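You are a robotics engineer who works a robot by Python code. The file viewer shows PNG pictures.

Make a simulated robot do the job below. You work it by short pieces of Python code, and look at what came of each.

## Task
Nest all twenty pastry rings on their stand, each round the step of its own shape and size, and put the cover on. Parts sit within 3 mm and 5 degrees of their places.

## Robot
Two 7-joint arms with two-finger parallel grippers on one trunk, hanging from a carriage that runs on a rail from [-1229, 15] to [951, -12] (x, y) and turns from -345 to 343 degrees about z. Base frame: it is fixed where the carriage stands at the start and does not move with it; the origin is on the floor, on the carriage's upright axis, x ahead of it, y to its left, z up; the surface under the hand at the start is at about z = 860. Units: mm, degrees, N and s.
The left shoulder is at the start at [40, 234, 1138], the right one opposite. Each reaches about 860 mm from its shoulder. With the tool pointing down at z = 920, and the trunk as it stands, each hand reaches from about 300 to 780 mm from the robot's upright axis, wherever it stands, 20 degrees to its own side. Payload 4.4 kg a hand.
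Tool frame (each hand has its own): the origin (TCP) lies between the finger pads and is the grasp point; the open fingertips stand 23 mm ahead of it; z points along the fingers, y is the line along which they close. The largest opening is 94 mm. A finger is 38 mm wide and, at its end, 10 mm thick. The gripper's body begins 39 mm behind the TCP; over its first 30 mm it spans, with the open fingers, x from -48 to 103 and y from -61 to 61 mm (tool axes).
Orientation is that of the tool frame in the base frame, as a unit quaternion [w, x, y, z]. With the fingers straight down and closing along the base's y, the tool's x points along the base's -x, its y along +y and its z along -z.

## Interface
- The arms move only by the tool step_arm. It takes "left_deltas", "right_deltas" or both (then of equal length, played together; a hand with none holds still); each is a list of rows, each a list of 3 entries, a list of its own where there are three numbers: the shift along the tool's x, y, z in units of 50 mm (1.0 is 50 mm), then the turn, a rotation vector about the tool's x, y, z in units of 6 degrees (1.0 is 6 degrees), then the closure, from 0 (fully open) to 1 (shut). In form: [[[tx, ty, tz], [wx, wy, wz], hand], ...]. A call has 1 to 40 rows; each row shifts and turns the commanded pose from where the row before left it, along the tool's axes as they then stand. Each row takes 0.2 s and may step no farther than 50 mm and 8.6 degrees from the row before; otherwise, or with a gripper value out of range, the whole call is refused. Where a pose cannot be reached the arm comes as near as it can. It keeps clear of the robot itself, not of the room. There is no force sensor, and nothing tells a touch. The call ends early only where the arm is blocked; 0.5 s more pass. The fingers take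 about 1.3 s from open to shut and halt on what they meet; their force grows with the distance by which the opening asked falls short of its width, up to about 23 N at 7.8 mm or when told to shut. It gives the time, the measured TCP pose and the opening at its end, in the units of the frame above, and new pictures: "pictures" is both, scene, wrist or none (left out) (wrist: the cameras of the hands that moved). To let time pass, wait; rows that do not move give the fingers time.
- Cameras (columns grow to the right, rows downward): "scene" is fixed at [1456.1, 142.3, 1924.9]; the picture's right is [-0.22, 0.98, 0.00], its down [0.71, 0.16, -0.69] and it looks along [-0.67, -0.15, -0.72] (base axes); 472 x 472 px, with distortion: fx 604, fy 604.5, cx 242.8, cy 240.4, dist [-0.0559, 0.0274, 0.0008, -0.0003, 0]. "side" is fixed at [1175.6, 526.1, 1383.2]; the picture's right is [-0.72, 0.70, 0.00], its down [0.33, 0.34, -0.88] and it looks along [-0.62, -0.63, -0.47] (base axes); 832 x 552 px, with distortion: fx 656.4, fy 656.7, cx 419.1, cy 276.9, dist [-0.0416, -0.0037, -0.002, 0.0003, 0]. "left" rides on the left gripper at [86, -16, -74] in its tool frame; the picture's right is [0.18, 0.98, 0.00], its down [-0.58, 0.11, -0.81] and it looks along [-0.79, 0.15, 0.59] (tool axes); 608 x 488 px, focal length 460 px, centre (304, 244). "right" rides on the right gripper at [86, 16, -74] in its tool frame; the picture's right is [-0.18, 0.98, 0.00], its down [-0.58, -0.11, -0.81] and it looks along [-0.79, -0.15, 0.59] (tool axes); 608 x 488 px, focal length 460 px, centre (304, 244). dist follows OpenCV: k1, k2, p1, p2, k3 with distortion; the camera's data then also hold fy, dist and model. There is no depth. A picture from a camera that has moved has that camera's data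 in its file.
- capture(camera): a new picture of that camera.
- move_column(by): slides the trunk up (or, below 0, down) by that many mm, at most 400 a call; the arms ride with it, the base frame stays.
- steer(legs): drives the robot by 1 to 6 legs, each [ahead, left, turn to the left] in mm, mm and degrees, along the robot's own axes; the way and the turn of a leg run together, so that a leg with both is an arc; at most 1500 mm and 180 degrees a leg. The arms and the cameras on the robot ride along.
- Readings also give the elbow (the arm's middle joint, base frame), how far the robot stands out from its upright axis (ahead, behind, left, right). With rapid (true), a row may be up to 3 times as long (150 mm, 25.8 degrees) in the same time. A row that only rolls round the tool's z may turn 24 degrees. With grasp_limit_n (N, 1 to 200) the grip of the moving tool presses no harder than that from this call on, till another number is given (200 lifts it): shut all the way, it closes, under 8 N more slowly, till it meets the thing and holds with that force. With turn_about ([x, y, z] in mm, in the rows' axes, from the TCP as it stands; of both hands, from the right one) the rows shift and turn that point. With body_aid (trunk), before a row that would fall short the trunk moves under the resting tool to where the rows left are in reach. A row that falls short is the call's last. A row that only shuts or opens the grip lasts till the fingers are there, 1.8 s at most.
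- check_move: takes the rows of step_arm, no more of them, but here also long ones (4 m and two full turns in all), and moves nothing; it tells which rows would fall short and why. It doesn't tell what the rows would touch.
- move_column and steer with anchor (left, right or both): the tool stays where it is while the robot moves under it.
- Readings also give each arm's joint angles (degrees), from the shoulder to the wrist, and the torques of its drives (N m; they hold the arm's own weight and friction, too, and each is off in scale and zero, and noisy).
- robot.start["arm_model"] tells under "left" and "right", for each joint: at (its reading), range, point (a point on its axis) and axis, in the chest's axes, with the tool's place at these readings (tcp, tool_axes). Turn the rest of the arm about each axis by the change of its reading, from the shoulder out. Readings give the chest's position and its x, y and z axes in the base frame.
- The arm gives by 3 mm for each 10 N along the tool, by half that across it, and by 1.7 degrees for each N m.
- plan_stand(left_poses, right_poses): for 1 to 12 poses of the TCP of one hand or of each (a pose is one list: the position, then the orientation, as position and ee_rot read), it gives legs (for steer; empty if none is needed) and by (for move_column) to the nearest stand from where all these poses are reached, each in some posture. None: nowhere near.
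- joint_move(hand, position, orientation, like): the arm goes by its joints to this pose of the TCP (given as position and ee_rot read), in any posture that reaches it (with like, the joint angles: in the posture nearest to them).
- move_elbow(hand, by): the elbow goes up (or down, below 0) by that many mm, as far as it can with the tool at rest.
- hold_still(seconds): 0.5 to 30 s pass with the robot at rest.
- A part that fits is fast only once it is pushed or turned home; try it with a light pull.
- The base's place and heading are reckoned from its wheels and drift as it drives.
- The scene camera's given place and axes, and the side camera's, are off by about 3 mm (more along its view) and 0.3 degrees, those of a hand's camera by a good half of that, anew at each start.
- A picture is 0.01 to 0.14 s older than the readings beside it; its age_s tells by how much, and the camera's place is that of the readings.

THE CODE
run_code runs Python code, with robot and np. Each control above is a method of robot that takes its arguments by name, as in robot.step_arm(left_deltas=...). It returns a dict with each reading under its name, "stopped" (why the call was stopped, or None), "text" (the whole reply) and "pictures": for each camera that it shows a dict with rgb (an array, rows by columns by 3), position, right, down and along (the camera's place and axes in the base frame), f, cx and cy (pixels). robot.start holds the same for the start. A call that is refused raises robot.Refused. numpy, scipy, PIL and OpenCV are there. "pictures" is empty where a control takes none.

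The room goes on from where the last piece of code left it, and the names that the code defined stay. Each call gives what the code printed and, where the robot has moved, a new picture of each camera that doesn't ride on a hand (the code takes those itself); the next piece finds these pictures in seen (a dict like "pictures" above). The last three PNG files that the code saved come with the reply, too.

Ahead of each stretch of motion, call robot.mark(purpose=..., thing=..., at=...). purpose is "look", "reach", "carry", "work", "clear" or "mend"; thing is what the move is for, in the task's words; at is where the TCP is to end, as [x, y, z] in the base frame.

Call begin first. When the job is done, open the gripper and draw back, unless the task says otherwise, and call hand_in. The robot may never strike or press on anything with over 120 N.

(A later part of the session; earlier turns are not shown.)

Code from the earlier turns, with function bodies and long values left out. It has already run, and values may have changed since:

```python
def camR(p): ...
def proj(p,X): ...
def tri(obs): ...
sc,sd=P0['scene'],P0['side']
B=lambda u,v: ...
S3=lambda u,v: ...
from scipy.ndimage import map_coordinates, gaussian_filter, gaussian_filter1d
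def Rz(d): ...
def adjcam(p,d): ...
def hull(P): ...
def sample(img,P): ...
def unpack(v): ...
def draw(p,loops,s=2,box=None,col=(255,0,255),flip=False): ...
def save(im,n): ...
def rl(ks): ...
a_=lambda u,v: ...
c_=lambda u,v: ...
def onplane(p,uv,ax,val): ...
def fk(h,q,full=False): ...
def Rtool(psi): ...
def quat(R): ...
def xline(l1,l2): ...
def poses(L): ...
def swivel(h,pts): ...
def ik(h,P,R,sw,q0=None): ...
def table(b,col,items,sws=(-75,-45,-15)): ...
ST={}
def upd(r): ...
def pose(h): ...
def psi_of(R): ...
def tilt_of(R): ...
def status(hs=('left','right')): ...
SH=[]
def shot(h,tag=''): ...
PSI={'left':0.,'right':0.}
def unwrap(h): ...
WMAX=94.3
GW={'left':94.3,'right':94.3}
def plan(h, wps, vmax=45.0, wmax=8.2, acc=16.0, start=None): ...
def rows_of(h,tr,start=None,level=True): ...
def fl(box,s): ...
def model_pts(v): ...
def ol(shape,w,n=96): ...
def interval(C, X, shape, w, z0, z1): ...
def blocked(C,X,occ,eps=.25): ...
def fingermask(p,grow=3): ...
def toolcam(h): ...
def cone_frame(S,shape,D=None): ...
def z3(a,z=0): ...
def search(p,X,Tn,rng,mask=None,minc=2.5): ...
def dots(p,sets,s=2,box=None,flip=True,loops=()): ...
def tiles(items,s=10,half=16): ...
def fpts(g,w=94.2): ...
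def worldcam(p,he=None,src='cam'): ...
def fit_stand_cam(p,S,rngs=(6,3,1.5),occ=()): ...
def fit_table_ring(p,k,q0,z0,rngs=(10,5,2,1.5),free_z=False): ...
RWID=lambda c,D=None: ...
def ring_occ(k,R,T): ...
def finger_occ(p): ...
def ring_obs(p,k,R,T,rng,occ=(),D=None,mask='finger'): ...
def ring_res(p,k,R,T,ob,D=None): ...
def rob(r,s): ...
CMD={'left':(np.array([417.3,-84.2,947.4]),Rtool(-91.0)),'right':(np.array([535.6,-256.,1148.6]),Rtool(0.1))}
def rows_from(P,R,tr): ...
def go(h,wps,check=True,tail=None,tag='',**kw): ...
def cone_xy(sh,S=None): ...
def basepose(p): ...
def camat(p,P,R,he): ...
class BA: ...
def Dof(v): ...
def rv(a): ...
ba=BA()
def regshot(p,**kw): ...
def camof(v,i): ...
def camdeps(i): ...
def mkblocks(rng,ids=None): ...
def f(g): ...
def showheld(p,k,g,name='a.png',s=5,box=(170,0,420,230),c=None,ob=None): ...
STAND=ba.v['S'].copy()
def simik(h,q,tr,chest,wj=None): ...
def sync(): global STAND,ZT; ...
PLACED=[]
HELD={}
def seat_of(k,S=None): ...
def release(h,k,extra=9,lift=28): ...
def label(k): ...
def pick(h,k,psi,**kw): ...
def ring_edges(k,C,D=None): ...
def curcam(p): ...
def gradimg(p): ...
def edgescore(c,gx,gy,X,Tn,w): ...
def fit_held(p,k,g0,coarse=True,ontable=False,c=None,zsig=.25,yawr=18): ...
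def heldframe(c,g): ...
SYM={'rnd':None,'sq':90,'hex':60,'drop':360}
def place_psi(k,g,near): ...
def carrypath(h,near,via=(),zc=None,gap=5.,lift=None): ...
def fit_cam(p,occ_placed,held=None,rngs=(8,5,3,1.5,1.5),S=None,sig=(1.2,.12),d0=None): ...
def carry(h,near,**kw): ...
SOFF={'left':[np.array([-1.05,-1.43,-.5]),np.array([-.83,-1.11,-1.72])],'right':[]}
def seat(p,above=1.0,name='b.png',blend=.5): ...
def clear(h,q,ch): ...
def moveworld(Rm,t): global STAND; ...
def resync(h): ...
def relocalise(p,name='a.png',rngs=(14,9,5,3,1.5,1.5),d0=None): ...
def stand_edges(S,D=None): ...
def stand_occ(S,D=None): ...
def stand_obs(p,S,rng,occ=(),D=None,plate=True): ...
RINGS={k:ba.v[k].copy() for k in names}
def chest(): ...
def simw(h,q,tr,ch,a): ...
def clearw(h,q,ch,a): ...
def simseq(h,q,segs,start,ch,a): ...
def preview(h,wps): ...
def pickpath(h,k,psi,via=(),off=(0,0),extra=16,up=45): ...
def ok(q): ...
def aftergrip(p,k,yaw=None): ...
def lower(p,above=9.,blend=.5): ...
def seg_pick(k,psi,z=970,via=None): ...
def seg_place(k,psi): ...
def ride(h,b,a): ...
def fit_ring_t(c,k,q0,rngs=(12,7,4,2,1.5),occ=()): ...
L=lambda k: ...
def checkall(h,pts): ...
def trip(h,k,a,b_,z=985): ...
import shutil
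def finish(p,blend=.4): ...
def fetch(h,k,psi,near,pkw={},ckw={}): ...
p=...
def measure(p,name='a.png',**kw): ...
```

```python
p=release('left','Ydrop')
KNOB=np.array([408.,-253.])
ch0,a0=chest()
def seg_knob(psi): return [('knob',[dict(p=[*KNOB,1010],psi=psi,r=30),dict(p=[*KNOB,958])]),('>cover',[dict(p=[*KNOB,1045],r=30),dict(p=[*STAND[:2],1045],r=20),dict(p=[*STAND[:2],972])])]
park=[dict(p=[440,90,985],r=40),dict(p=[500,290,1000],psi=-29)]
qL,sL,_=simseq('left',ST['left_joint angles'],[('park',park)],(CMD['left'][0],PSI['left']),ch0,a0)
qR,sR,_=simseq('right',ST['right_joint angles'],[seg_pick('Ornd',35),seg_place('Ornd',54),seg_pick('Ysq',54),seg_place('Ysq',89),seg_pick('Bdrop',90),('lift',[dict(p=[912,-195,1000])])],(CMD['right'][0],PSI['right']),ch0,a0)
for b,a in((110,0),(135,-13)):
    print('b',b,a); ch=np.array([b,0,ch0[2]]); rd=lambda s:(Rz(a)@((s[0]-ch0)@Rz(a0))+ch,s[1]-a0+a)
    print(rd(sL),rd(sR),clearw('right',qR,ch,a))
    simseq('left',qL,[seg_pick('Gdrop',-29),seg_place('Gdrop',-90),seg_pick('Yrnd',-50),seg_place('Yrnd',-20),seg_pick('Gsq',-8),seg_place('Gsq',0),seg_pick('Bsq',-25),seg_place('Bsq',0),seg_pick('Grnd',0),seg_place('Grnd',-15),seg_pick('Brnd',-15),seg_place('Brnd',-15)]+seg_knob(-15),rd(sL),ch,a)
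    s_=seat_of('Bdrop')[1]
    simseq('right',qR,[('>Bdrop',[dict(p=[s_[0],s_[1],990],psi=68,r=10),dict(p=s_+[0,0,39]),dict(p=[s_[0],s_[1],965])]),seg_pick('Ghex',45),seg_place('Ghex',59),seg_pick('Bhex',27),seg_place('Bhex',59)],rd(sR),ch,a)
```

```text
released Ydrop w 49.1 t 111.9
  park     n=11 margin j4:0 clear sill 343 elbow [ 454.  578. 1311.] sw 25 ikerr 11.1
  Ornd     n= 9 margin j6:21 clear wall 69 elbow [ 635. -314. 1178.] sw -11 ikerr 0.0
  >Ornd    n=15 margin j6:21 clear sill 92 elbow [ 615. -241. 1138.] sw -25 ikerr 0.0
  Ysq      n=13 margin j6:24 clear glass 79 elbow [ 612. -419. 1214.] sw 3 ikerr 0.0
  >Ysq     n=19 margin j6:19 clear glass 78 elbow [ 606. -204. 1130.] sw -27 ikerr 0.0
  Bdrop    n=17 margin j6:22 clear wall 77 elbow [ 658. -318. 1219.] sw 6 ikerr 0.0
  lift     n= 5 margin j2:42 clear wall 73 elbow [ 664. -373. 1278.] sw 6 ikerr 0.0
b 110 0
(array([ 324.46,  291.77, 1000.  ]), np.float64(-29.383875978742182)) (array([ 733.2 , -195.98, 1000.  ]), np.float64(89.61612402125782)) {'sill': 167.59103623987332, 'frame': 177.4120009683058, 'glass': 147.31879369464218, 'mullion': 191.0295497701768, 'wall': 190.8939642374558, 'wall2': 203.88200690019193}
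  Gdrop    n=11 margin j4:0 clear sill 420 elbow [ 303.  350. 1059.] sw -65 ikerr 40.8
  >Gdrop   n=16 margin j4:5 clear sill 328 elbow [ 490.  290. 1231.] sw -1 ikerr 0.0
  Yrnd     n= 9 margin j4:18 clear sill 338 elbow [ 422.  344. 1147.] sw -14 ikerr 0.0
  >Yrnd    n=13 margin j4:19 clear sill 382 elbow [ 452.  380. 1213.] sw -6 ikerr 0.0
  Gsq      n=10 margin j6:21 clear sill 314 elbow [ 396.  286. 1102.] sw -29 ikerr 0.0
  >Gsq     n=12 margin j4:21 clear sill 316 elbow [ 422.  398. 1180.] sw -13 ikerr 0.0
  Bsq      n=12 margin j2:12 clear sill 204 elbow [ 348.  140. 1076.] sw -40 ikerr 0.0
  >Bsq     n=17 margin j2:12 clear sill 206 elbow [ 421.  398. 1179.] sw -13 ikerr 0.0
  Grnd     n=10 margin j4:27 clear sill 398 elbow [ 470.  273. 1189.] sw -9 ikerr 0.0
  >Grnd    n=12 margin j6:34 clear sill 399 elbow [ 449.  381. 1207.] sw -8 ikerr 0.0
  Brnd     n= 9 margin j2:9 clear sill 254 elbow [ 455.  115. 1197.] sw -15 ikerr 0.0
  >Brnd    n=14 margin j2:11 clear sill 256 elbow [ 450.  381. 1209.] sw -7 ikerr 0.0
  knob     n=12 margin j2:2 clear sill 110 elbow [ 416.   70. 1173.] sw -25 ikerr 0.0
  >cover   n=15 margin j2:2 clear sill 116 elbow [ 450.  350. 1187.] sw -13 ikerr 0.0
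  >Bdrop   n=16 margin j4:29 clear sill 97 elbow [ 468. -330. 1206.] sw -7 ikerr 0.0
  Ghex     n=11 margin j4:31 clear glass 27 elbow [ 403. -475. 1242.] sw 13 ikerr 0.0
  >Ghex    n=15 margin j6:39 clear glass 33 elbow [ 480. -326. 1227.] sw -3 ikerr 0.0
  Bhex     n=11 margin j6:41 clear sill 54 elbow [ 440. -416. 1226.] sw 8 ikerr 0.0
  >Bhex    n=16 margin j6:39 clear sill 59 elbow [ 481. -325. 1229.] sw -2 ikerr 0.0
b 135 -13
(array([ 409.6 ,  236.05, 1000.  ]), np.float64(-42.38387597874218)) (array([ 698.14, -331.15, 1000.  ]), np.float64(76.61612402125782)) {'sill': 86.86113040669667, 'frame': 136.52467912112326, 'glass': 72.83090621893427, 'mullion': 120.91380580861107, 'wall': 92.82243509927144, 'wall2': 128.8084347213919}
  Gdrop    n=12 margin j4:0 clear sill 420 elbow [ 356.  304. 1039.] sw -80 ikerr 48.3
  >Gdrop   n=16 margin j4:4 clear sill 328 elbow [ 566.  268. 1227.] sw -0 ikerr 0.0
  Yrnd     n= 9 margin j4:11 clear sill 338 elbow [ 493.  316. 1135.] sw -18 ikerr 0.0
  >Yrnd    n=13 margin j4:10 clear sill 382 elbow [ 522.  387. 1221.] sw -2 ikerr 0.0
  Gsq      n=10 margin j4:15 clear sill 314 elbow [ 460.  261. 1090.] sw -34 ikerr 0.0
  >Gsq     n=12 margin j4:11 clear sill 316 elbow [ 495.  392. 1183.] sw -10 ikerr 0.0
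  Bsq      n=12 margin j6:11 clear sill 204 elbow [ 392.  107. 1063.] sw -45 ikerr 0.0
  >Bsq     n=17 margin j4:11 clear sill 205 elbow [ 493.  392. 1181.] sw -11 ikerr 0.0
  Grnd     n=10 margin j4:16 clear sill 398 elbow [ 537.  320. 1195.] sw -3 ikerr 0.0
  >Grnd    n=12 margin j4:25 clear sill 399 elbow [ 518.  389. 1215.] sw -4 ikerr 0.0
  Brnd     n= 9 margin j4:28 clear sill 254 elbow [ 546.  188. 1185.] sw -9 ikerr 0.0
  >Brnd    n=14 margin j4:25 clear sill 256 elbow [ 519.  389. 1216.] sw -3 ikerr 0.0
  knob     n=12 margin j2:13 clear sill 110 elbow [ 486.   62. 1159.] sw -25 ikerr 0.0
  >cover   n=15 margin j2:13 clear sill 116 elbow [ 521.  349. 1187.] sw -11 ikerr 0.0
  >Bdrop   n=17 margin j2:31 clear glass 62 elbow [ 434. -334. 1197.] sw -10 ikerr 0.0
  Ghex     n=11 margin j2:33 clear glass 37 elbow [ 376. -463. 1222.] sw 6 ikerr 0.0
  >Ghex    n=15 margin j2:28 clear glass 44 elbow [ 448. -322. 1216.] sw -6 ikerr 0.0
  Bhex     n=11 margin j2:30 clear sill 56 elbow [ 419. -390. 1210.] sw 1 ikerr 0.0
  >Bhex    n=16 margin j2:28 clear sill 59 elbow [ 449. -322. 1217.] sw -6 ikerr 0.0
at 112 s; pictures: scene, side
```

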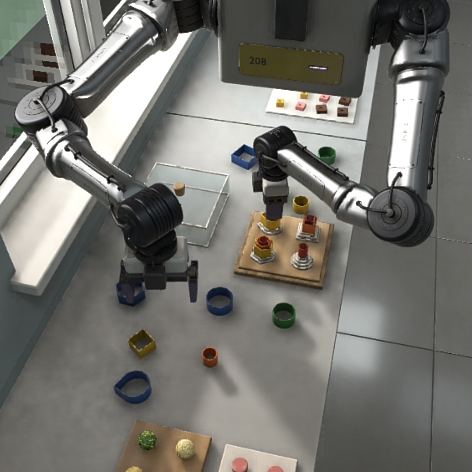

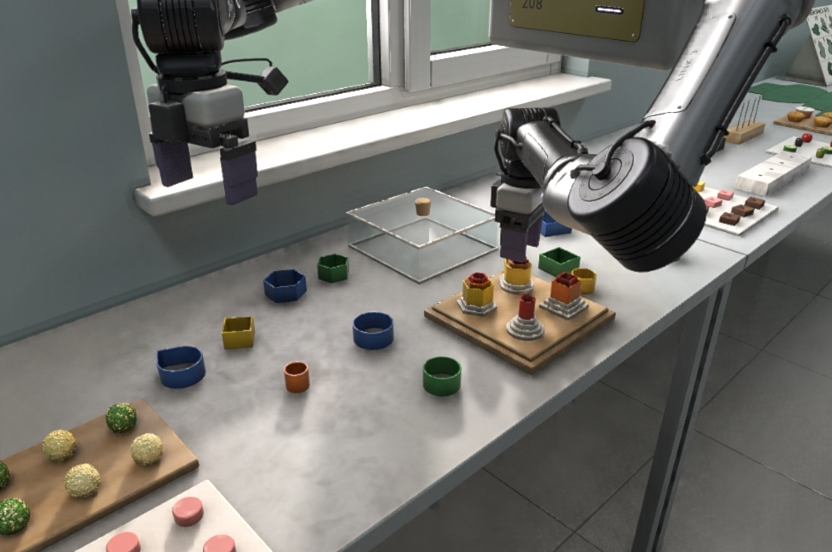

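```python
def go2(h,wps,h2,wps2,tail=None,tag='',delay=0,**kw):
    tr=plan(h,wps,start=(CMD[h][0],PSI[h])); t2=plan(h2,wps2,start=(CMD[h2][0],PSI[h2]))
    if delay: tr=np.r_[np.tile(np.r_[CMD[h][0],PSI[h],GW[h]],(delay,1)),tr]
    n=max(len(tr),len(t2)); pad=lambda t:np.r_[t,np.tile(t[-1],(n-len(t),1))]; tr,t2=pad(tr),pad(t2)
    r1,r2=rows_from(*CMD[h],tr),rows_from(*CMD[h2],t2)
    if tail is not None: r1.append([[0,0,0],[0,0,0],float(np.clip(1-tail/WMAX,0,1))]); r2.append([[0,0,0],[0,0,0],r2[-1][2]])
    args={h+'_deltas':r1,h2+'_deltas':r2}; c=robot.check_move(**args)['text']
    if 'every row is in reach' not in c: raise RuntimeError('CHECK '+c)
    r=upd(robot.step_arm(**args,**kw))
    for hh,t in((h,tr),(h2,t2)): PSI[hh]=t[-1,3]; GW[hh]=t[-1,4]; CMD[hh]=(t[-1,:3].copy(),Rtool(t[-1,3]))
    if tail is not None: GW[h]=tail
    p=shot(h,tag); p['cmd']=tr[-1,:4].copy(); p['placed']=list(PLACED); w=worldcam(p)
    print(f'{h} {len(r1)} rows -> cmd',tr[-1,:4],'read',pose(h)[0]-tr[-1,:3],'cam',w['TP']-tr[-1,:3],'tilt',tilt_of(w['TR']),'w',ST[h+'_gripper_width'],'elb',ST[h+'_elbow'],'| other',pose(h2)[0],ST[h2+'_elbow'],'t',ST['time'])
    if r['stopped']: print(r['text']); raise RuntimeError('stopped')
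    return p
_fit_cam=fit_cam
def fit_cam(p,occ_placed,held=None,rngs=(8,5,3,1.5,1.5),**kw):
    import io,contextlib
    seeds=[(rngs,kw.pop('d0',None))]; prev=[s_ for s_ in SH[:p['id']] if s_['hand']==p['hand'] and 'fit' in s_ and 'cmd' in s_]
    if 'cmd' in p and prev and prev[-1]['id']>=p['id']-2:
        o=prev[-1]['fit']['TP']-prev[-1]['cmd'][:3]; seeds.append(((4,2.5,1.5,1.5),np.r_[p['cmd'][:3]+o-basepose(p)[0],0,0,0]))
    seeds.append(((4,2.5,1.5,1.5),None)); best=None
    for rg_,d0 in seeds:
        f=io.StringIO()
        with contextlib.redirect_stdout(f): out=_fit_cam(p,occ_placed,held,rngs=rg_,d0=d0,**kw)
        sc_=(np.linalg.norm(out[1]-out[2],axis=1)<.5).sum()
        if best is None or sc_>best[0]: best=(sc_,out,f.getvalue())
    print(best[2],end=''); return best[1]
wR=pickpath('right','Ornd',35,up=60); wL=[dict(p=[455,20,980],r=25),dict(p=[590,285,985],psi=-35)]
preview('right',wR); preview('left',wL)
robot.mark(purpose='reach',thing=label('Ornd'),at=[float(a) for a in wR[-1]['p']])
p=go2('right',wR,'left',wL,tail=0,tag='gripOrnd',grasp_limit_n=12); g=aftergrip(p,'Ornd')
```

```text
preview  n=10 margin j6:21 clear wall 69 elbow [ 635. -314. 1178.] sw -11 ikerr 0.0
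  preview  n=12 margin j4:7 clear sill 341 elbow [ 498.  556. 1305.] sw 19 ikerr 0.0
right 13 rows -> cmd [818.22 -69.13 898.49  35.  ] read [1.38 0.83 2.11] cam [-0.13  0.88  3.34] tilt [-0.01 -0.1 ] w 31.0 elb [636.7, -312.4, 1176.4] | other [590.5 286.1 985.6] [499.2, 557.4, 1305.5] t 116.4
held Ornd [ 2.17  0.03 40.8   0.22 -0.02 -0.  ] n 155 med by kind [(0, 38, 0.16), (1, 45, 0.19), (2, 38, 0.14), (3, 18, 0.26), (4, 16, 0.22)]
   foot z by readings 860.42
at 116 s; pictures: scene, side, a.png
```

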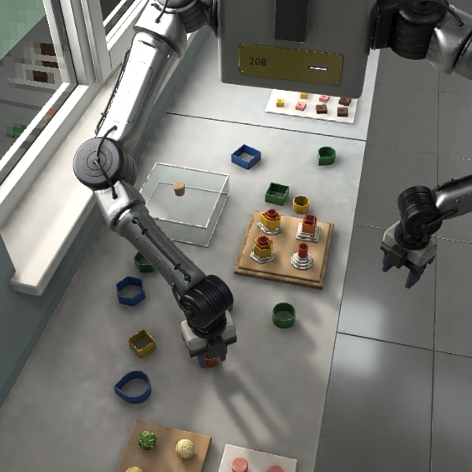

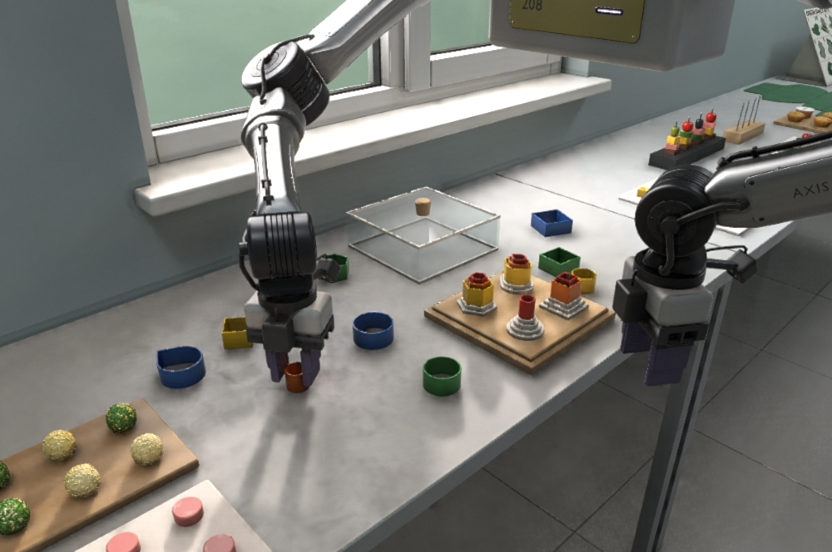

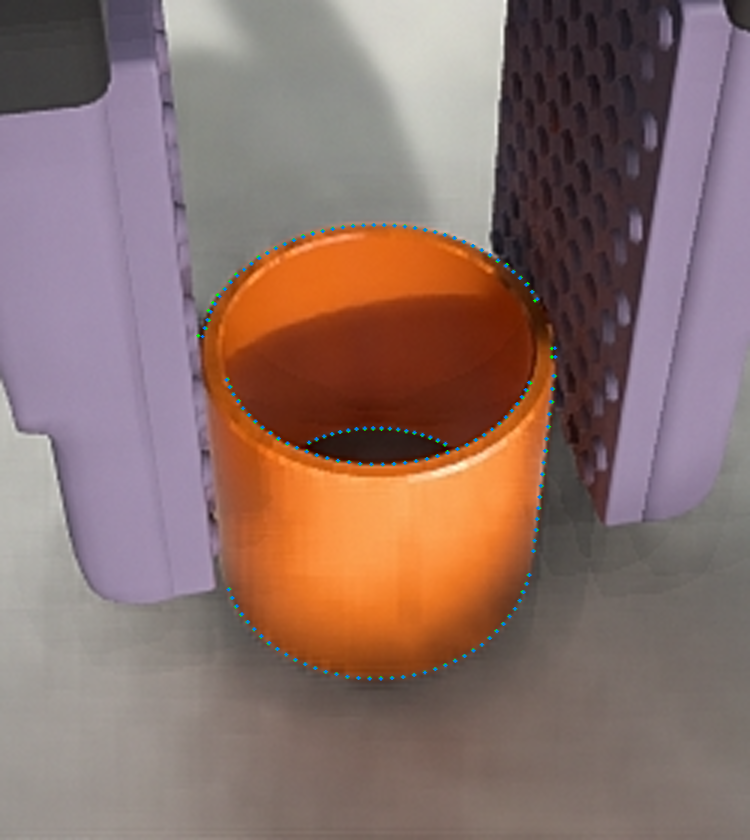

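```python
p=carry('right',78,lift=965,via=[dict(p=[660,10,990],psi=58,r=60)],zc=992,gap=6)
```

```text
preview  n=13 margin j6:23 clear sill 91 elbow [ 631. -234. 1158.] sw -21 ikerr 0.0
right 13 rows -> cmd [528.46  76.2  980.3   78.  ] read [ 1.14 -0.9   0.4 ] cam [-0.02 -1.33  0.94] dpsi 0.06 tilt [-0.   -0.04] w 31.0 
    elb [629.7, -235.3, 1156.0] q [  54    5 -103  112   52  -90   34] chest 1384.3 t 119.5
cam fit d [ 0.73 -0.06  1.45  0.   -0.06 -0.01] sd [0.22 0.41 0.49] n 172 med 0.49 inl 0.62
held Ornd [ 2.28  0.12 40.7   0.19 -0.03 -0.  ] n 157 med by kind [(0, 38, 0.1), (1, 47, 0.32), (2, 38, 0.18), (3, 18, 0.07), (4, 16, 0.37)]
  g change [ 0.11  0.09 -0.1  -0.04 -0.01  0.  ]  SEAT-FOOT [ -1.22   1.23 -41.77] dyaw 0.00 ring tilt [ 0.22 -0.06] true-cmd [ 1.29 -1.18  2.12]
at 119 s; pictures: scene, side, a.png
```

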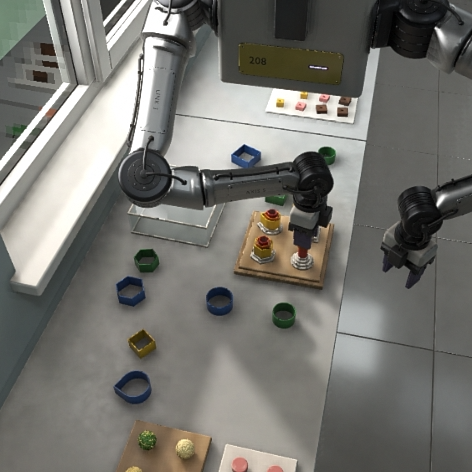

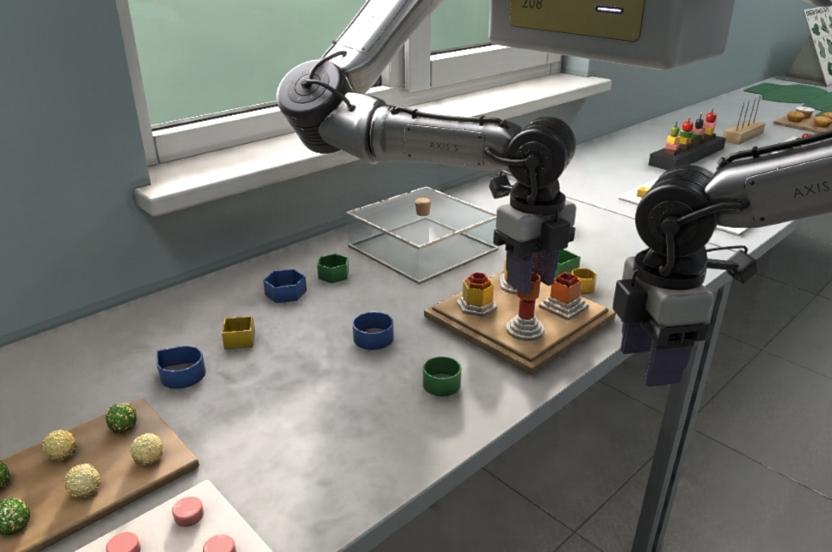

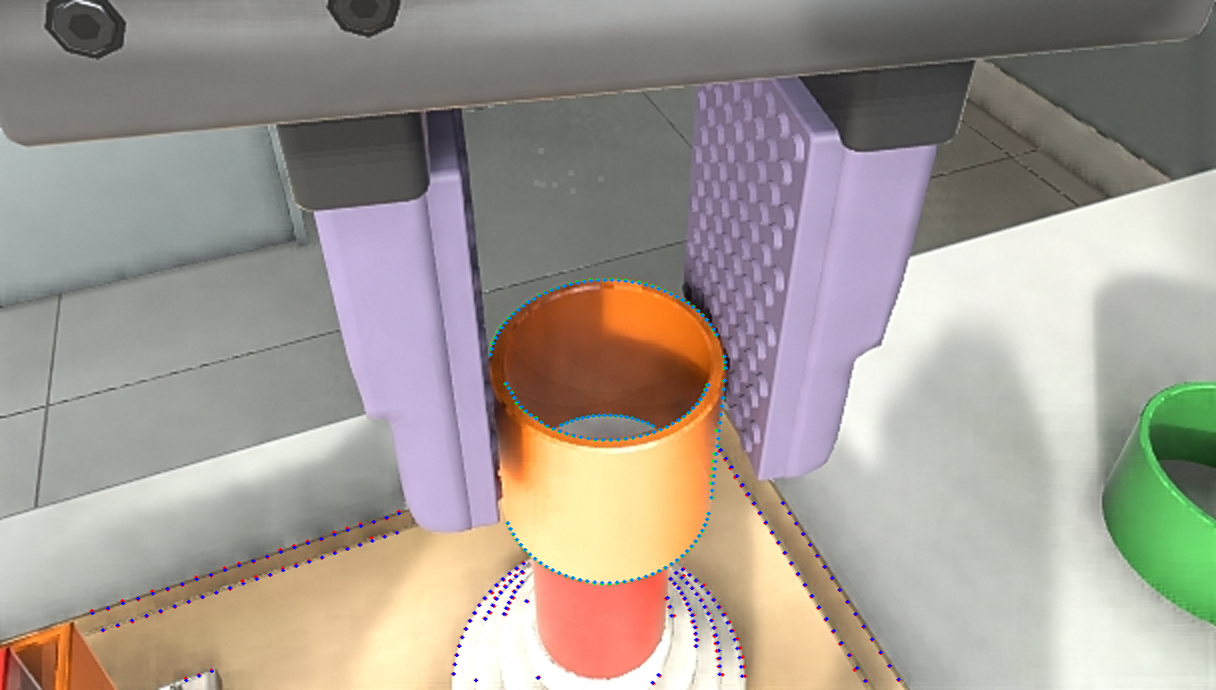

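```python
p2_=lower(p,above=9.5)
```

```text
right 4 rows -> cmd [527.24  77.43 948.03  78.  ] read [ 1.76 -0.93 -0.73] cam [ 0.21 -1.14 -0.63] dpsi 0.06 tilt [0.24 0.05] w 31.0 
    elb [624.9, -234.0, 1150.1] q [  53    4 -106  108   49  -87   33] chest 1382.2 t 120.6
cam fit d [ 0.52  0.65 -1.15 -0.01 -0.08  0.03] sd [0.11 0.11 0.12] n 185 med 0.18 inl 0.86
held Ornd [ 2.16  0.1  40.73  0.17 -0.07 -0.  ] n 155 med by kind [(0, 38, 0.06), (1, 47, 0.12), (2, 38, 0.37), (3, 16, 0.65), (4, 16, 0.42)]
  g change [-0.06  0.02 -0.02 -0.03 -0.05  0.  ]  SEAT-FOOT [-0.47 -0.83 -5.55] dyaw 0.00 ring tilt [-0.13 -0.11] true-cmd [ 1.51 -0.39 -1.83]
at 121 s; pictures: scene, side, a.png
```

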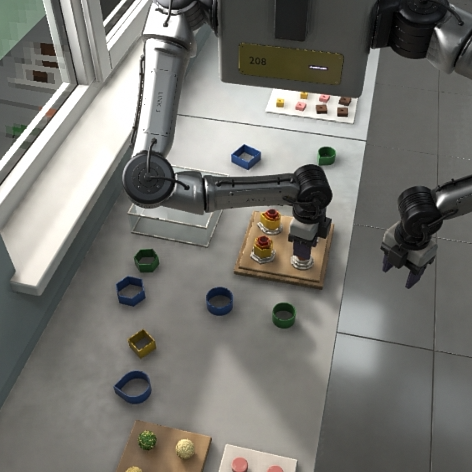

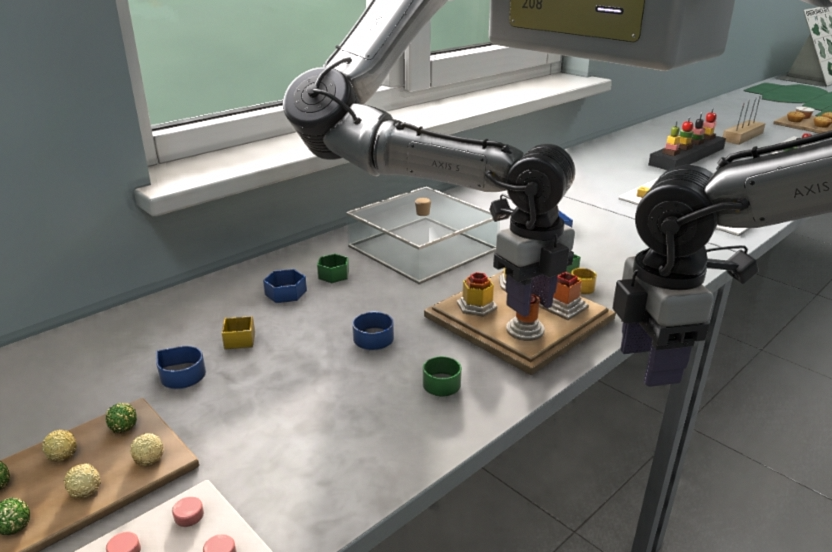

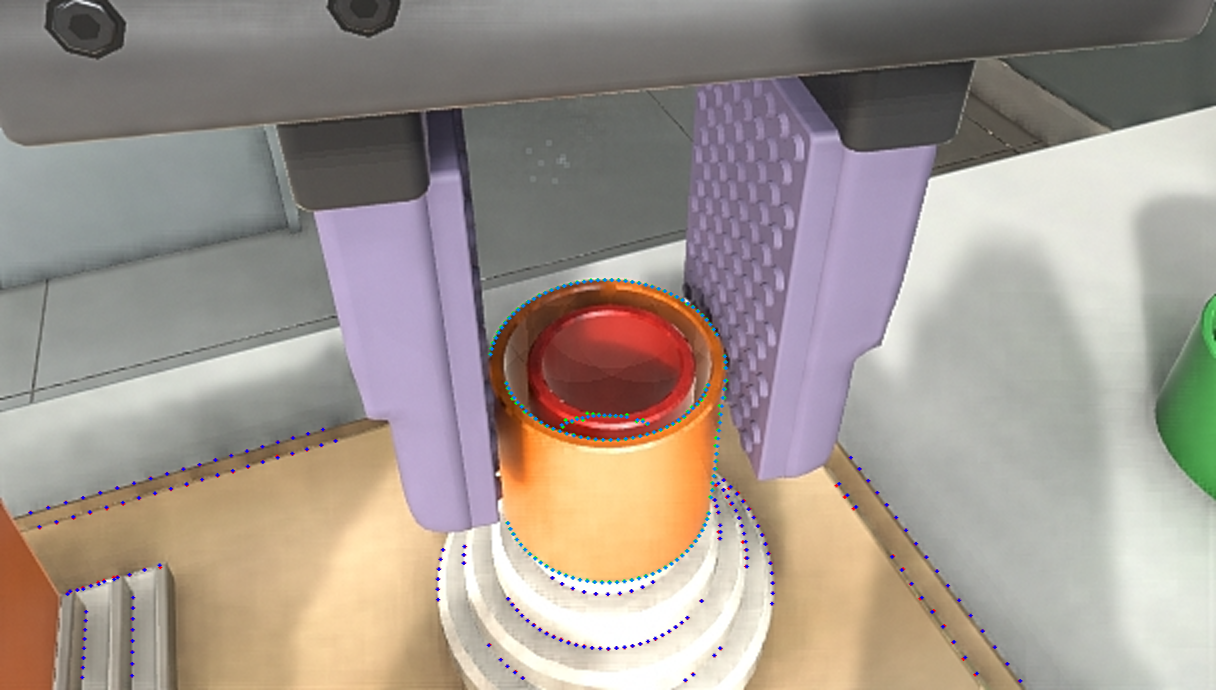

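```python
def lower(p,above=9.,blend=.5):
    h=p['hand']; k,g=HELD[h]; d=p['d'].copy(); oh=p['fit']['TP']-p['cmd'][:3]
    if SOFF[h]:
        n=len(SOFF[h][-4:]); d[:2]+=(blend*n/(n+.5)*(oh-np.mean(SOFF[h][-4:],0)))[:2]
    d[2]+=max(0,p['fit']['TP'][2]-basepose(p)[0][2])
    tgt=CMD[h][0]+d+[0,0,above]; psi=PSI[h]+p['dy']; tgt=tgt-(Rtool(psi)-Rtool(PSI[h]))@g[:3]
    q=go(h,[dict(p=[tgt[0],tgt[1],CMD[h][0][2]-2],psi=psi,v=6,r=1.5),dict(p=tgt,v=12)],tag='low'+k); measure(q); return q
q=seat(p2_,blend=0,above=.5); ok(q); release('right','Ornd')
print(RINGS['Ysq']); trip('right','Ysq',54.4,89.3,990)
p=fetch('right','Ysq',54.4,89,dict(via=[dict(p=[570,32,978],psi=74,r=30),dict(p=[770,-170,968],psi=56,r=50)]),dict(lift=965,via=[dict(p=[620,-66,992],psi=72,r=60)],zc=992,gap=6))
```

```text
right 1 rows -> cmd [526.77  76.6  942.99  78.  ] read [ 1.53  0.6  -2.09] cam [-0.17  1.04  0.42] dpsi 0.07 tilt [0.29 0.16] w 31.0 
    elb [624.4, -232.7, 1147.2] q [  52    4 -106  108   48  -86   33] chest 1382.2 t 121.2
cam fit d [ 0.59 -0.37 -0.7   0.01 -0.05  0.02] sd [0.1  0.1  0.11] n 191 med 0.18 inl 0.90
held Ornd [ 2.62  0.17 40.62  0.21  0.08 -0.  ] n 137 med by kind [(0, 36, 0.19), (1, 49, 0.3), (2, 26, 1.19), (3, 10, 0.59), (4, 16, 0.5)]
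  g change [ 0.39  0.09 -0.13  0.01  0.1  -0.  ]  SEAT-FOOT [ 0.42 -0.52 -0.92] dyaw 0.00 ring tilt [-0.09 -0.09] true-cmd [ 1.27  0.45 -1.54]
released Ornd w 40.2 t 122.9
[ 817.11 -215.34  -35.6 ]
every row is in reach
  preview  n=15 margin j6:26 clear sill 82 elbow [ 612. -420. 1213.] sw 2 ikerr 0.0
right 16 rows -> cmd [ 817.11 -215.34  900.03   54.4 ] read [ 1.89  1.84 -0.43] cam [-0.11  2.75 -1.92] dpsi -0.01 tilt [0.33 0.24] w 39.7 
    elb [610.3, -417.5, 1209.9] q [ 58  34 -93  77  67 -64  -4] chest 1383.3 t 127.7
held Ysq [ 2.85  0.12 37.96  0.09  0.4   0.04] n 138 med by kind [(0, 24, 0.11), (1, 26, 0.4), (2, 22, 0.32), (3, 34, 0.11), (4, 32, 0.39)]
   foot z by readings 860.87
  preview  n=17 margin j6:18 clear glass 76 elbow [ 605. -202. 1129.] sw -28 ikerr 0.0
right 17 rows -> cmd [435.03  77.61 972.98  89.27] read [ 0.37  0.39 -2.18] cam [ 0.03 -0.43 -2.  ] dpsi -0.26 tilt [ 0.05 -0.02] w 39.7 
    elb [602.6, -202.2, 1127.4] q [  49   -1 -111  118   45  -94   36] chest 1383.4 t 131.5
cam fit d [ 0.1  -0.47  1.11 -0.09 -0.   -0.01] sd [0.19 0.23 0.2 ] n 202 med 0.49 inl 0.58
held Ysq [ 3.04 -0.   37.84  0.03  0.35 -0.01] n 142 med by kind [(0, 24, 0.1), (1, 28, 0.41), (2, 24, 0.16), (3, 34, 0.1), (4, 32, 0.11)]
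  g change [ 0.19 -0.12 -0.12 -0.06 -0.06 -0.04]  SEAT-FOOT [  0.85   1.15 -40.23] dyaw 0.24 ring tilt [-0.04  0.56] true-cmd [ 0.3  -0.49 -0.98]
at 132 s; pictures: scene, side, b.png, c.png, a.png
```

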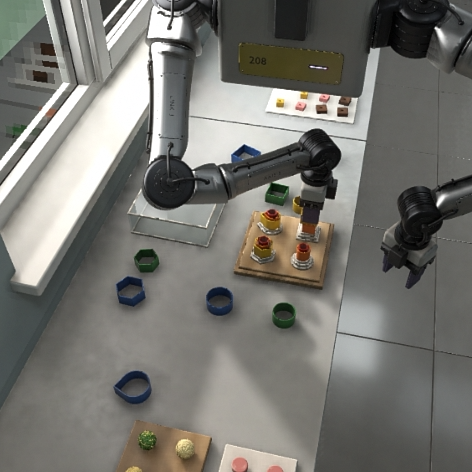

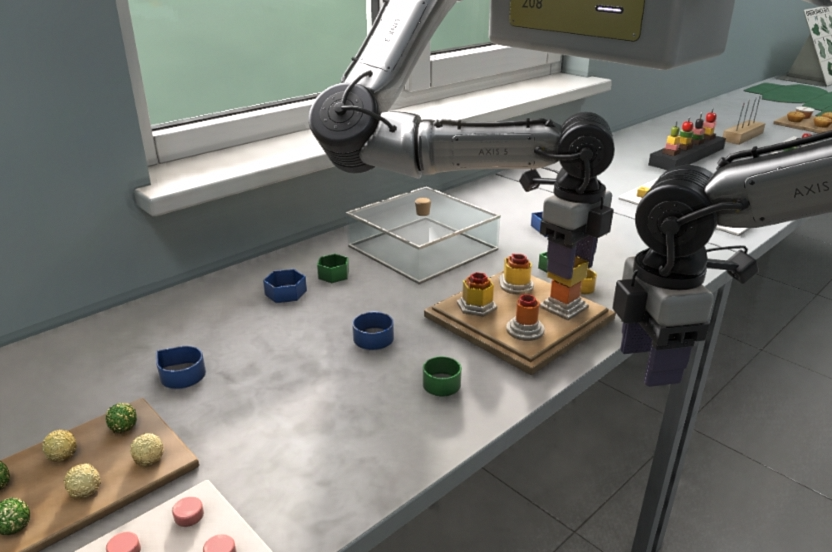

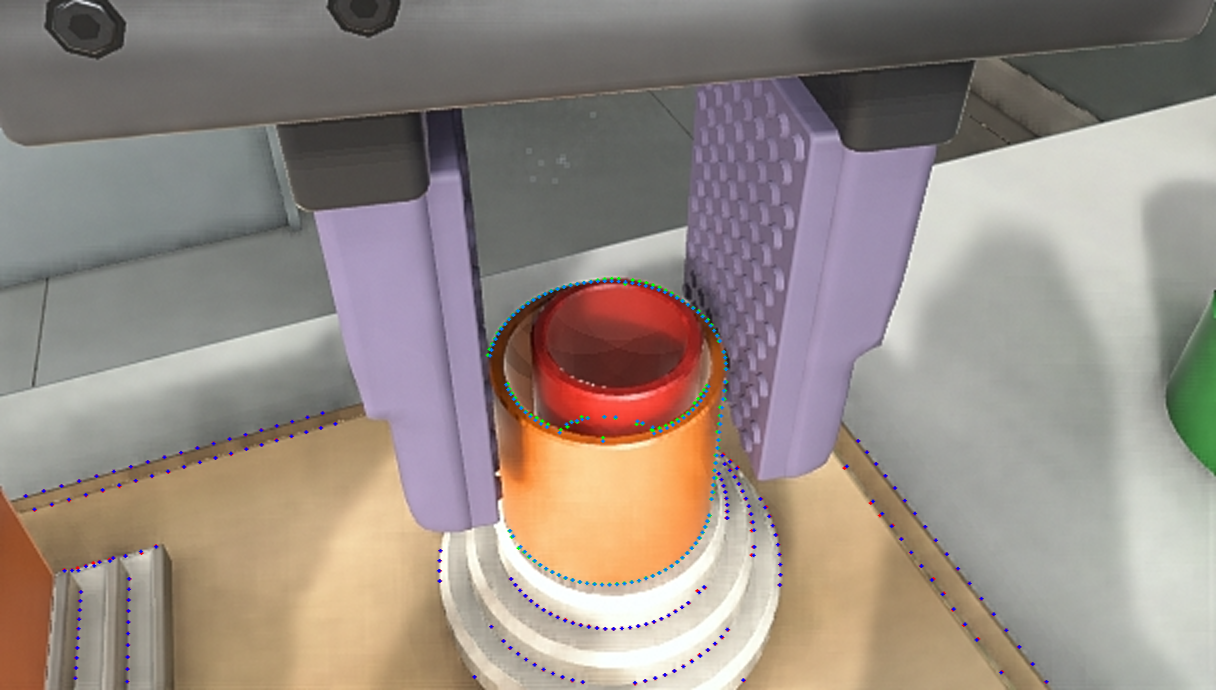

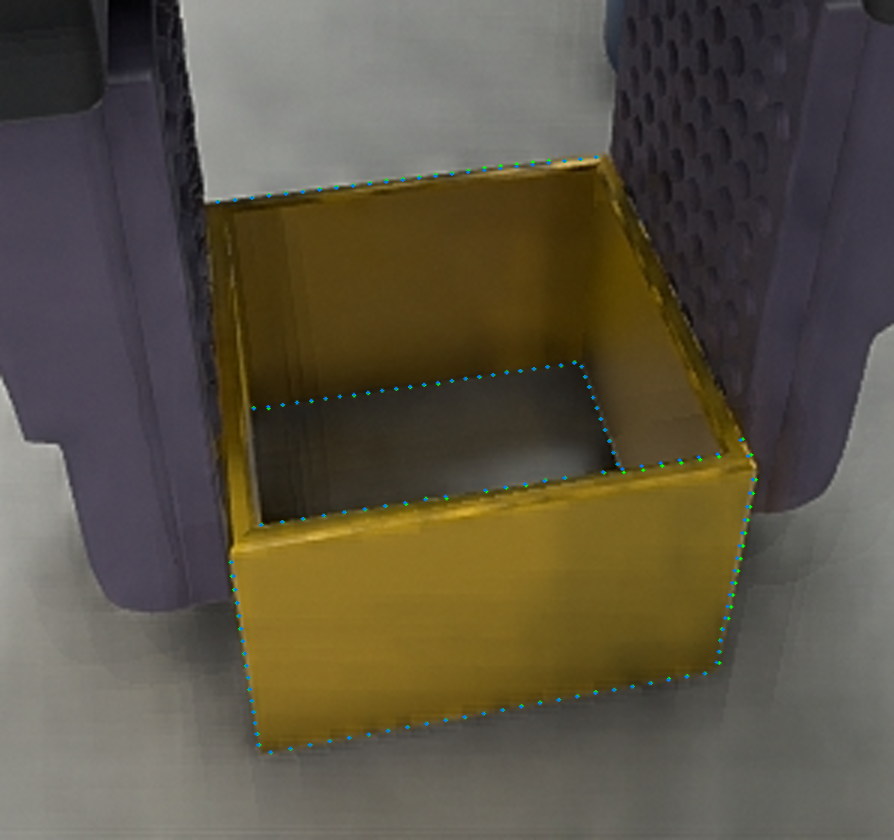

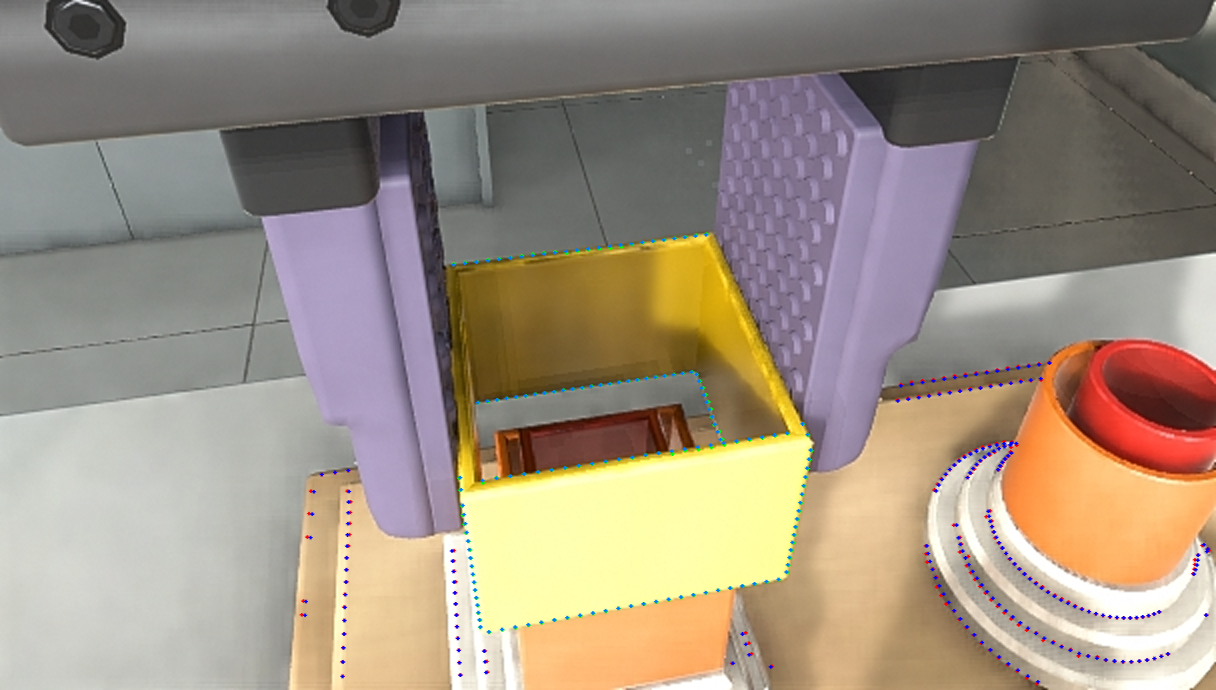

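```python
def grid_seeds(p,placed,held,R_=4.5,step=.75,top=4,Rz_=4.):
    c=curcam(p); S=STAND; X,Tn,N1,N2,kind=stand_edges(S); V=c['position']-X; V/=np.linalg.norm(V,axis=1)[:,None]; f1=(N1*V).sum(1); f2=(N2*V).sum(1)
    sel=np.where((kind==0)|(kind==3),f1>.2,(f1<-.02)&(f2>.02))
    occ={k:(lambda o:(o[0],o[1],o[2],o[3]+1,o[4],o[5],0))(ring_occ(k,*seat_of(k))) for k in placed}; ho=[]
    if held: o=ring_occ(held[0],*heldframe(c,held[1])); ho=[(o[0],o[1],o[2],o[3]+3,-1.5,o[5]+1.5,0)]
    idx=np.where(sel)[0]; idx=idx[~blocked(c['position'],X[idx]+(N1[idx]+N2[idx])*.3,stand_occ(S)+list(occ.values())+ho)]
    Xs,Ts,Ws=[X[idx]],[Tn[idx]],[np.ones(len(idx))]
    for k in placed:
        Rk,Tk=seat_of(k); x,t,u,s_,kd=ring_edges(k,Rk.T@(c['position']-Tk)); s_&=np.isin(kd,(0,1,4)); x=x[s_]@Rk.T+Tk; t=t[s_]@Rk.T
        v_=~blocked(c['position'],x+(u[s_]@Rk.T)*.8,[o for kk_,o in occ.items() if kk_!=k]+ho+stand_occ(S)); Xs.append(x[v_][::2]); Ts.append(t[v_][::2]); Ws.append(np.full(len(Xs[-1]),.3))
    X,Tn,Wt=np.concatenate(Xs),np.concatenate(Ts),np.concatenate(Ws); uv=proj(c,X); m=fingermask(p,6)
    okk=(uv[:,0]>8)&(uv[:,0]<600)&(uv[:,1]>8)&(uv[:,1]<340)&((X-c['position'])@camR(c)[2]>10); okk[okk]=m[uv[okk,1].astype(int),uv[okk,0].astype(int)]==0
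    X,Tn,Wt,uv=X[okk],Tn[okk],Wt[okk],uv[okk]; t=proj(c,X+Tn*.2)-uv; t/=np.linalg.norm(t,axis=1)[:,None]+1e-9; n=np.c_[t[:,1],-t[:,0]]
    ts=np.arange(-40,40.1,.25); P=uv[:,None]+n[:,None]*ts[None,:,None]; prof=(sample(p['rgb'],P)+sample(p['rgb'],P+t[:,None])+sample(p['rgb'],P-t[:,None]))/3
    G=np.sqrt(np.minimum(np.linalg.norm(gaussian_filter1d(prof,4,axis=1,order=1),axis=-1)*4,25))
    J=np.stack([((proj(c,X-e*.5)-uv)*n).sum(1)*2 for e in np.eye(3)],1)
    a=np.arange(-R_,R_+.01,.3); D=np.stack(np.meshgrid(a,a,np.arange(-Rz_,Rz_+.01,.4),indexing='ij'),-1).reshape(-1,3); sc_=np.zeros(len(D))
    for i in range(len(X)): sc_+=Wt[i]*G[i,np.clip(np.round((D@J[i]+40)*4).astype(int),0,len(ts)-1)]
    sc_=sc_/Wt.sum()-.004*(D**2).sum(1); out=[]
    for j in np.argsort(-sc_)[:3000]:
        if all(np.linalg.norm(D[j]-o[0])>1.5 for o in out): out.append((D[j],sc_[j]))
        if len(out)>=top: break
    return out
def fit_cam(p,occ_placed,held=None,rngs=None,d0=None,R_=4.5,**kw):
    import io,contextlib
    res=[]
    for d,s_ in grid_seeds(p,occ_placed,held,R_=R_,top=3):
        f=io.StringIO()
        with contextlib.redirect_stdout(f): out=_fit_cam(p,occ_placed,held,rngs=(2.5,2,1.5,1.5),d0=np.r_[d,0,0,0],**kw)
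        res.append((int((np.linalg.norm(out[1]-out[2],axis=1)<.6).sum()),out,f.getvalue(),round(float(s_),2)))
    best=max(res,key=lambda r:r[0]); print(best[2].strip(),'| alts',[(r[0],r[3],(r[1][0]['TP']-best[1][0]['TP']).round(1).tolist()) for r in res]); return best[1]
measure(p)
save(draw(p,[],5,(300,0,608,130),flip=True),'b.png')
```

```text
cam fit d [ 1.5   0.02 -0.7   0.07 -0.05  0.01] sd [0.16 0.2  0.16] n 233 med 0.25 inl 0.76 | alts [(177, 4.09, [0.0, 0.0, 0.0]), (175, 3.88, [-0.0, -0.0, 0.0]), (177, 3.85, [0.0, -0.0, 0.0])]
held Ysq [ 3.06 -0.01 37.81  0.01  0.34 -0.02] n 142 med by kind [(0, 24, 0.1), (1, 28, 0.42), (2, 24, 0.16), (3, 34, 0.08), (4, 32, 0.12)]
  g change [ 0.11 -0.07 -0.09 -0.06 -0.04 -0.03]  SEAT-FOOT [ -0.61   0.61 -38.45] dyaw 0.24 ring tilt [-0.12  0.38] true-cmd [ 1.7   0.   -2.79]
at 132 s; pictures: a.png, b.png
```

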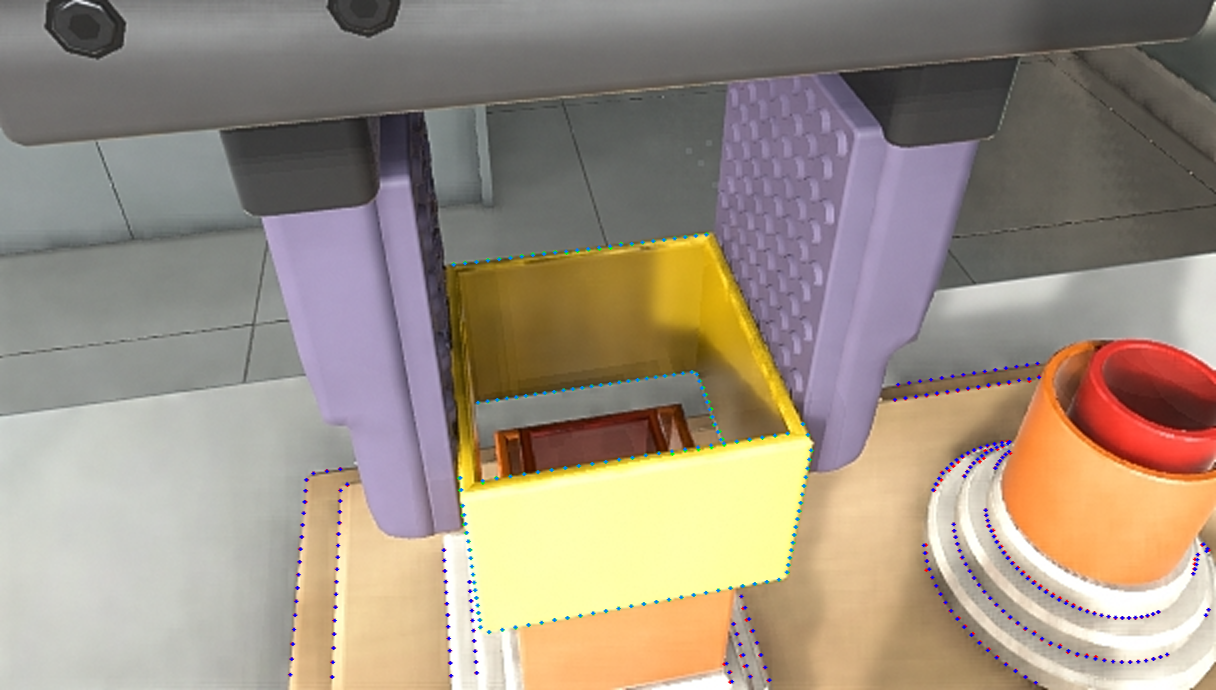

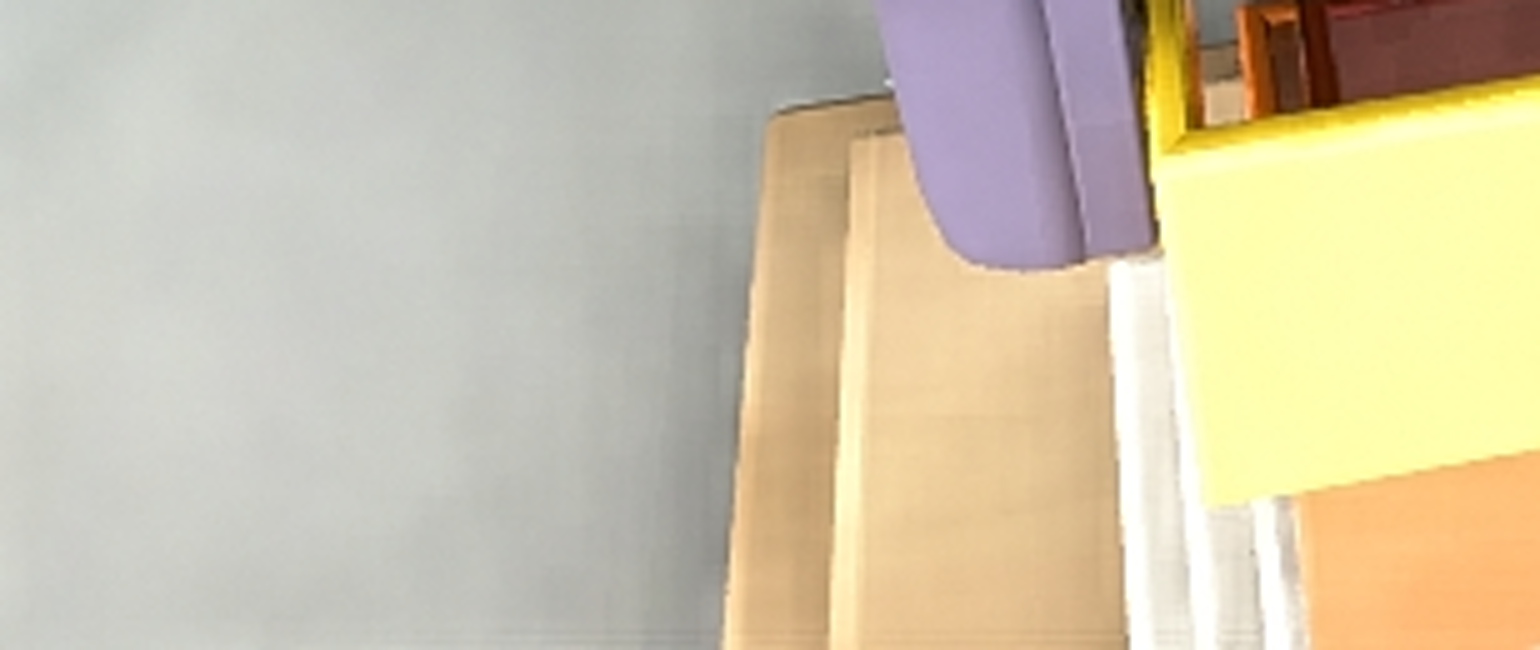

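```python
q=finish(p); release('right','Ysq')
scB=adjcam(sc,ba.v['scene']); sdB=adjcam(sd,ba.v['side'])
print('board',tri([(scB,S3(410,1262)),(sdB,B(55,675))]),tri([(scB,S3(634,1312)),(sdB,B(275,925))])[0],RINGS['Bdrop'])
```

```text
right 3 rows -> cmd [434.52  78.1  943.53  89.5 ] read [ 1.38  2.   -0.83] cam [ 1.55  1.36 -0.89] dpsi -0.06 tilt [ 0.11 -0.06] w 39.7 
    elb [597.9, -202.0, 1125.0] q [  47    0 -113  114   43  -91   34] chest 1383.4 t 132.6
cam fit d [ 0.29  0.15 -0.72  0.08 -0.04  0.07] sd [0.1  0.11 0.12] n 227 med 0.25 inl 0.79 | alts [(180, 4.16, [0.0, 0.0, 0.0]), (178, 3.83, [-0.0, -0.0, 0.0]), (121, 3.78, [-1.1, -0.8, 1.8])]
held Ysq [ 3.33  0.09 37.85  0.03  0.44 -0.01] n 120 med by kind [(0, 24, 0.33), (1, 28, 0.68), (2, 24, 0.85), (3, 12, 0.83), (4, 32, 0.17)]
  g change [ 0.33  0.06 -0.   -0.01  0.08 -0.01]  SEAT-FOOT [ -0.17  -1.73 -10.21] dyaw -0.25 ring tilt [-0.1   0.35] true-cmd [ 1.75  1.83 -1.58]
right 2 rows -> cmd [434.37  76.37 933.82  89.26] read [ 1.13  1.03 -0.42] cam [-0.23  1.02  1.25] dpsi 0.30 tilt [ 0.21 -0.06] w 39.7 
    elb [594.6, -207.7, 1119.5] q [  47    0 -114  113   42  -90   33] chest 1383.4 t 133.3
cam fit d [ 1.02  0.58 -0.94  0.08 -0.02  0.03] sd [0.09 0.1  0.12] n 208 med 0.24 inl 0.74 | alts [(153, 3.89, [0.0, 0.0, 0.0]), (141, 3.77, [-0.8, -0.4, -3.1]), (128, 3.63, [-1.6, -1.0, -2.0])]
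held Ysq [ 3.11  0.   37.72 -0.04  0.31 -0.09] n 107 med by kind [(0, 24, 0.11), (1, 13, 0.16), (2, 24, 0.16), (3, 14, 0.39), (4, 32, 0.15)]
  g change [ 0.11 -0.02 -0.14 -0.08 -0.04 -0.09]  SEAT-FOOT [ 0.2   0.36 -1.7 ] dyaw -0.17 ring tilt [-0.24  0.35] true-cmd [ 1.47  1.6  -0.52]
released Ysq w 48.9 t 135.0
board (array([ 980.5 , -170.86,  869.79]), [array([ 0.1, -0.3]), array([-0.4,  0.4])]) [981.94 -24.88 868.39] [ 916.21 -194.7   290.7 ]
at 135 s; pictures: scene, side, a.png, b.png
```

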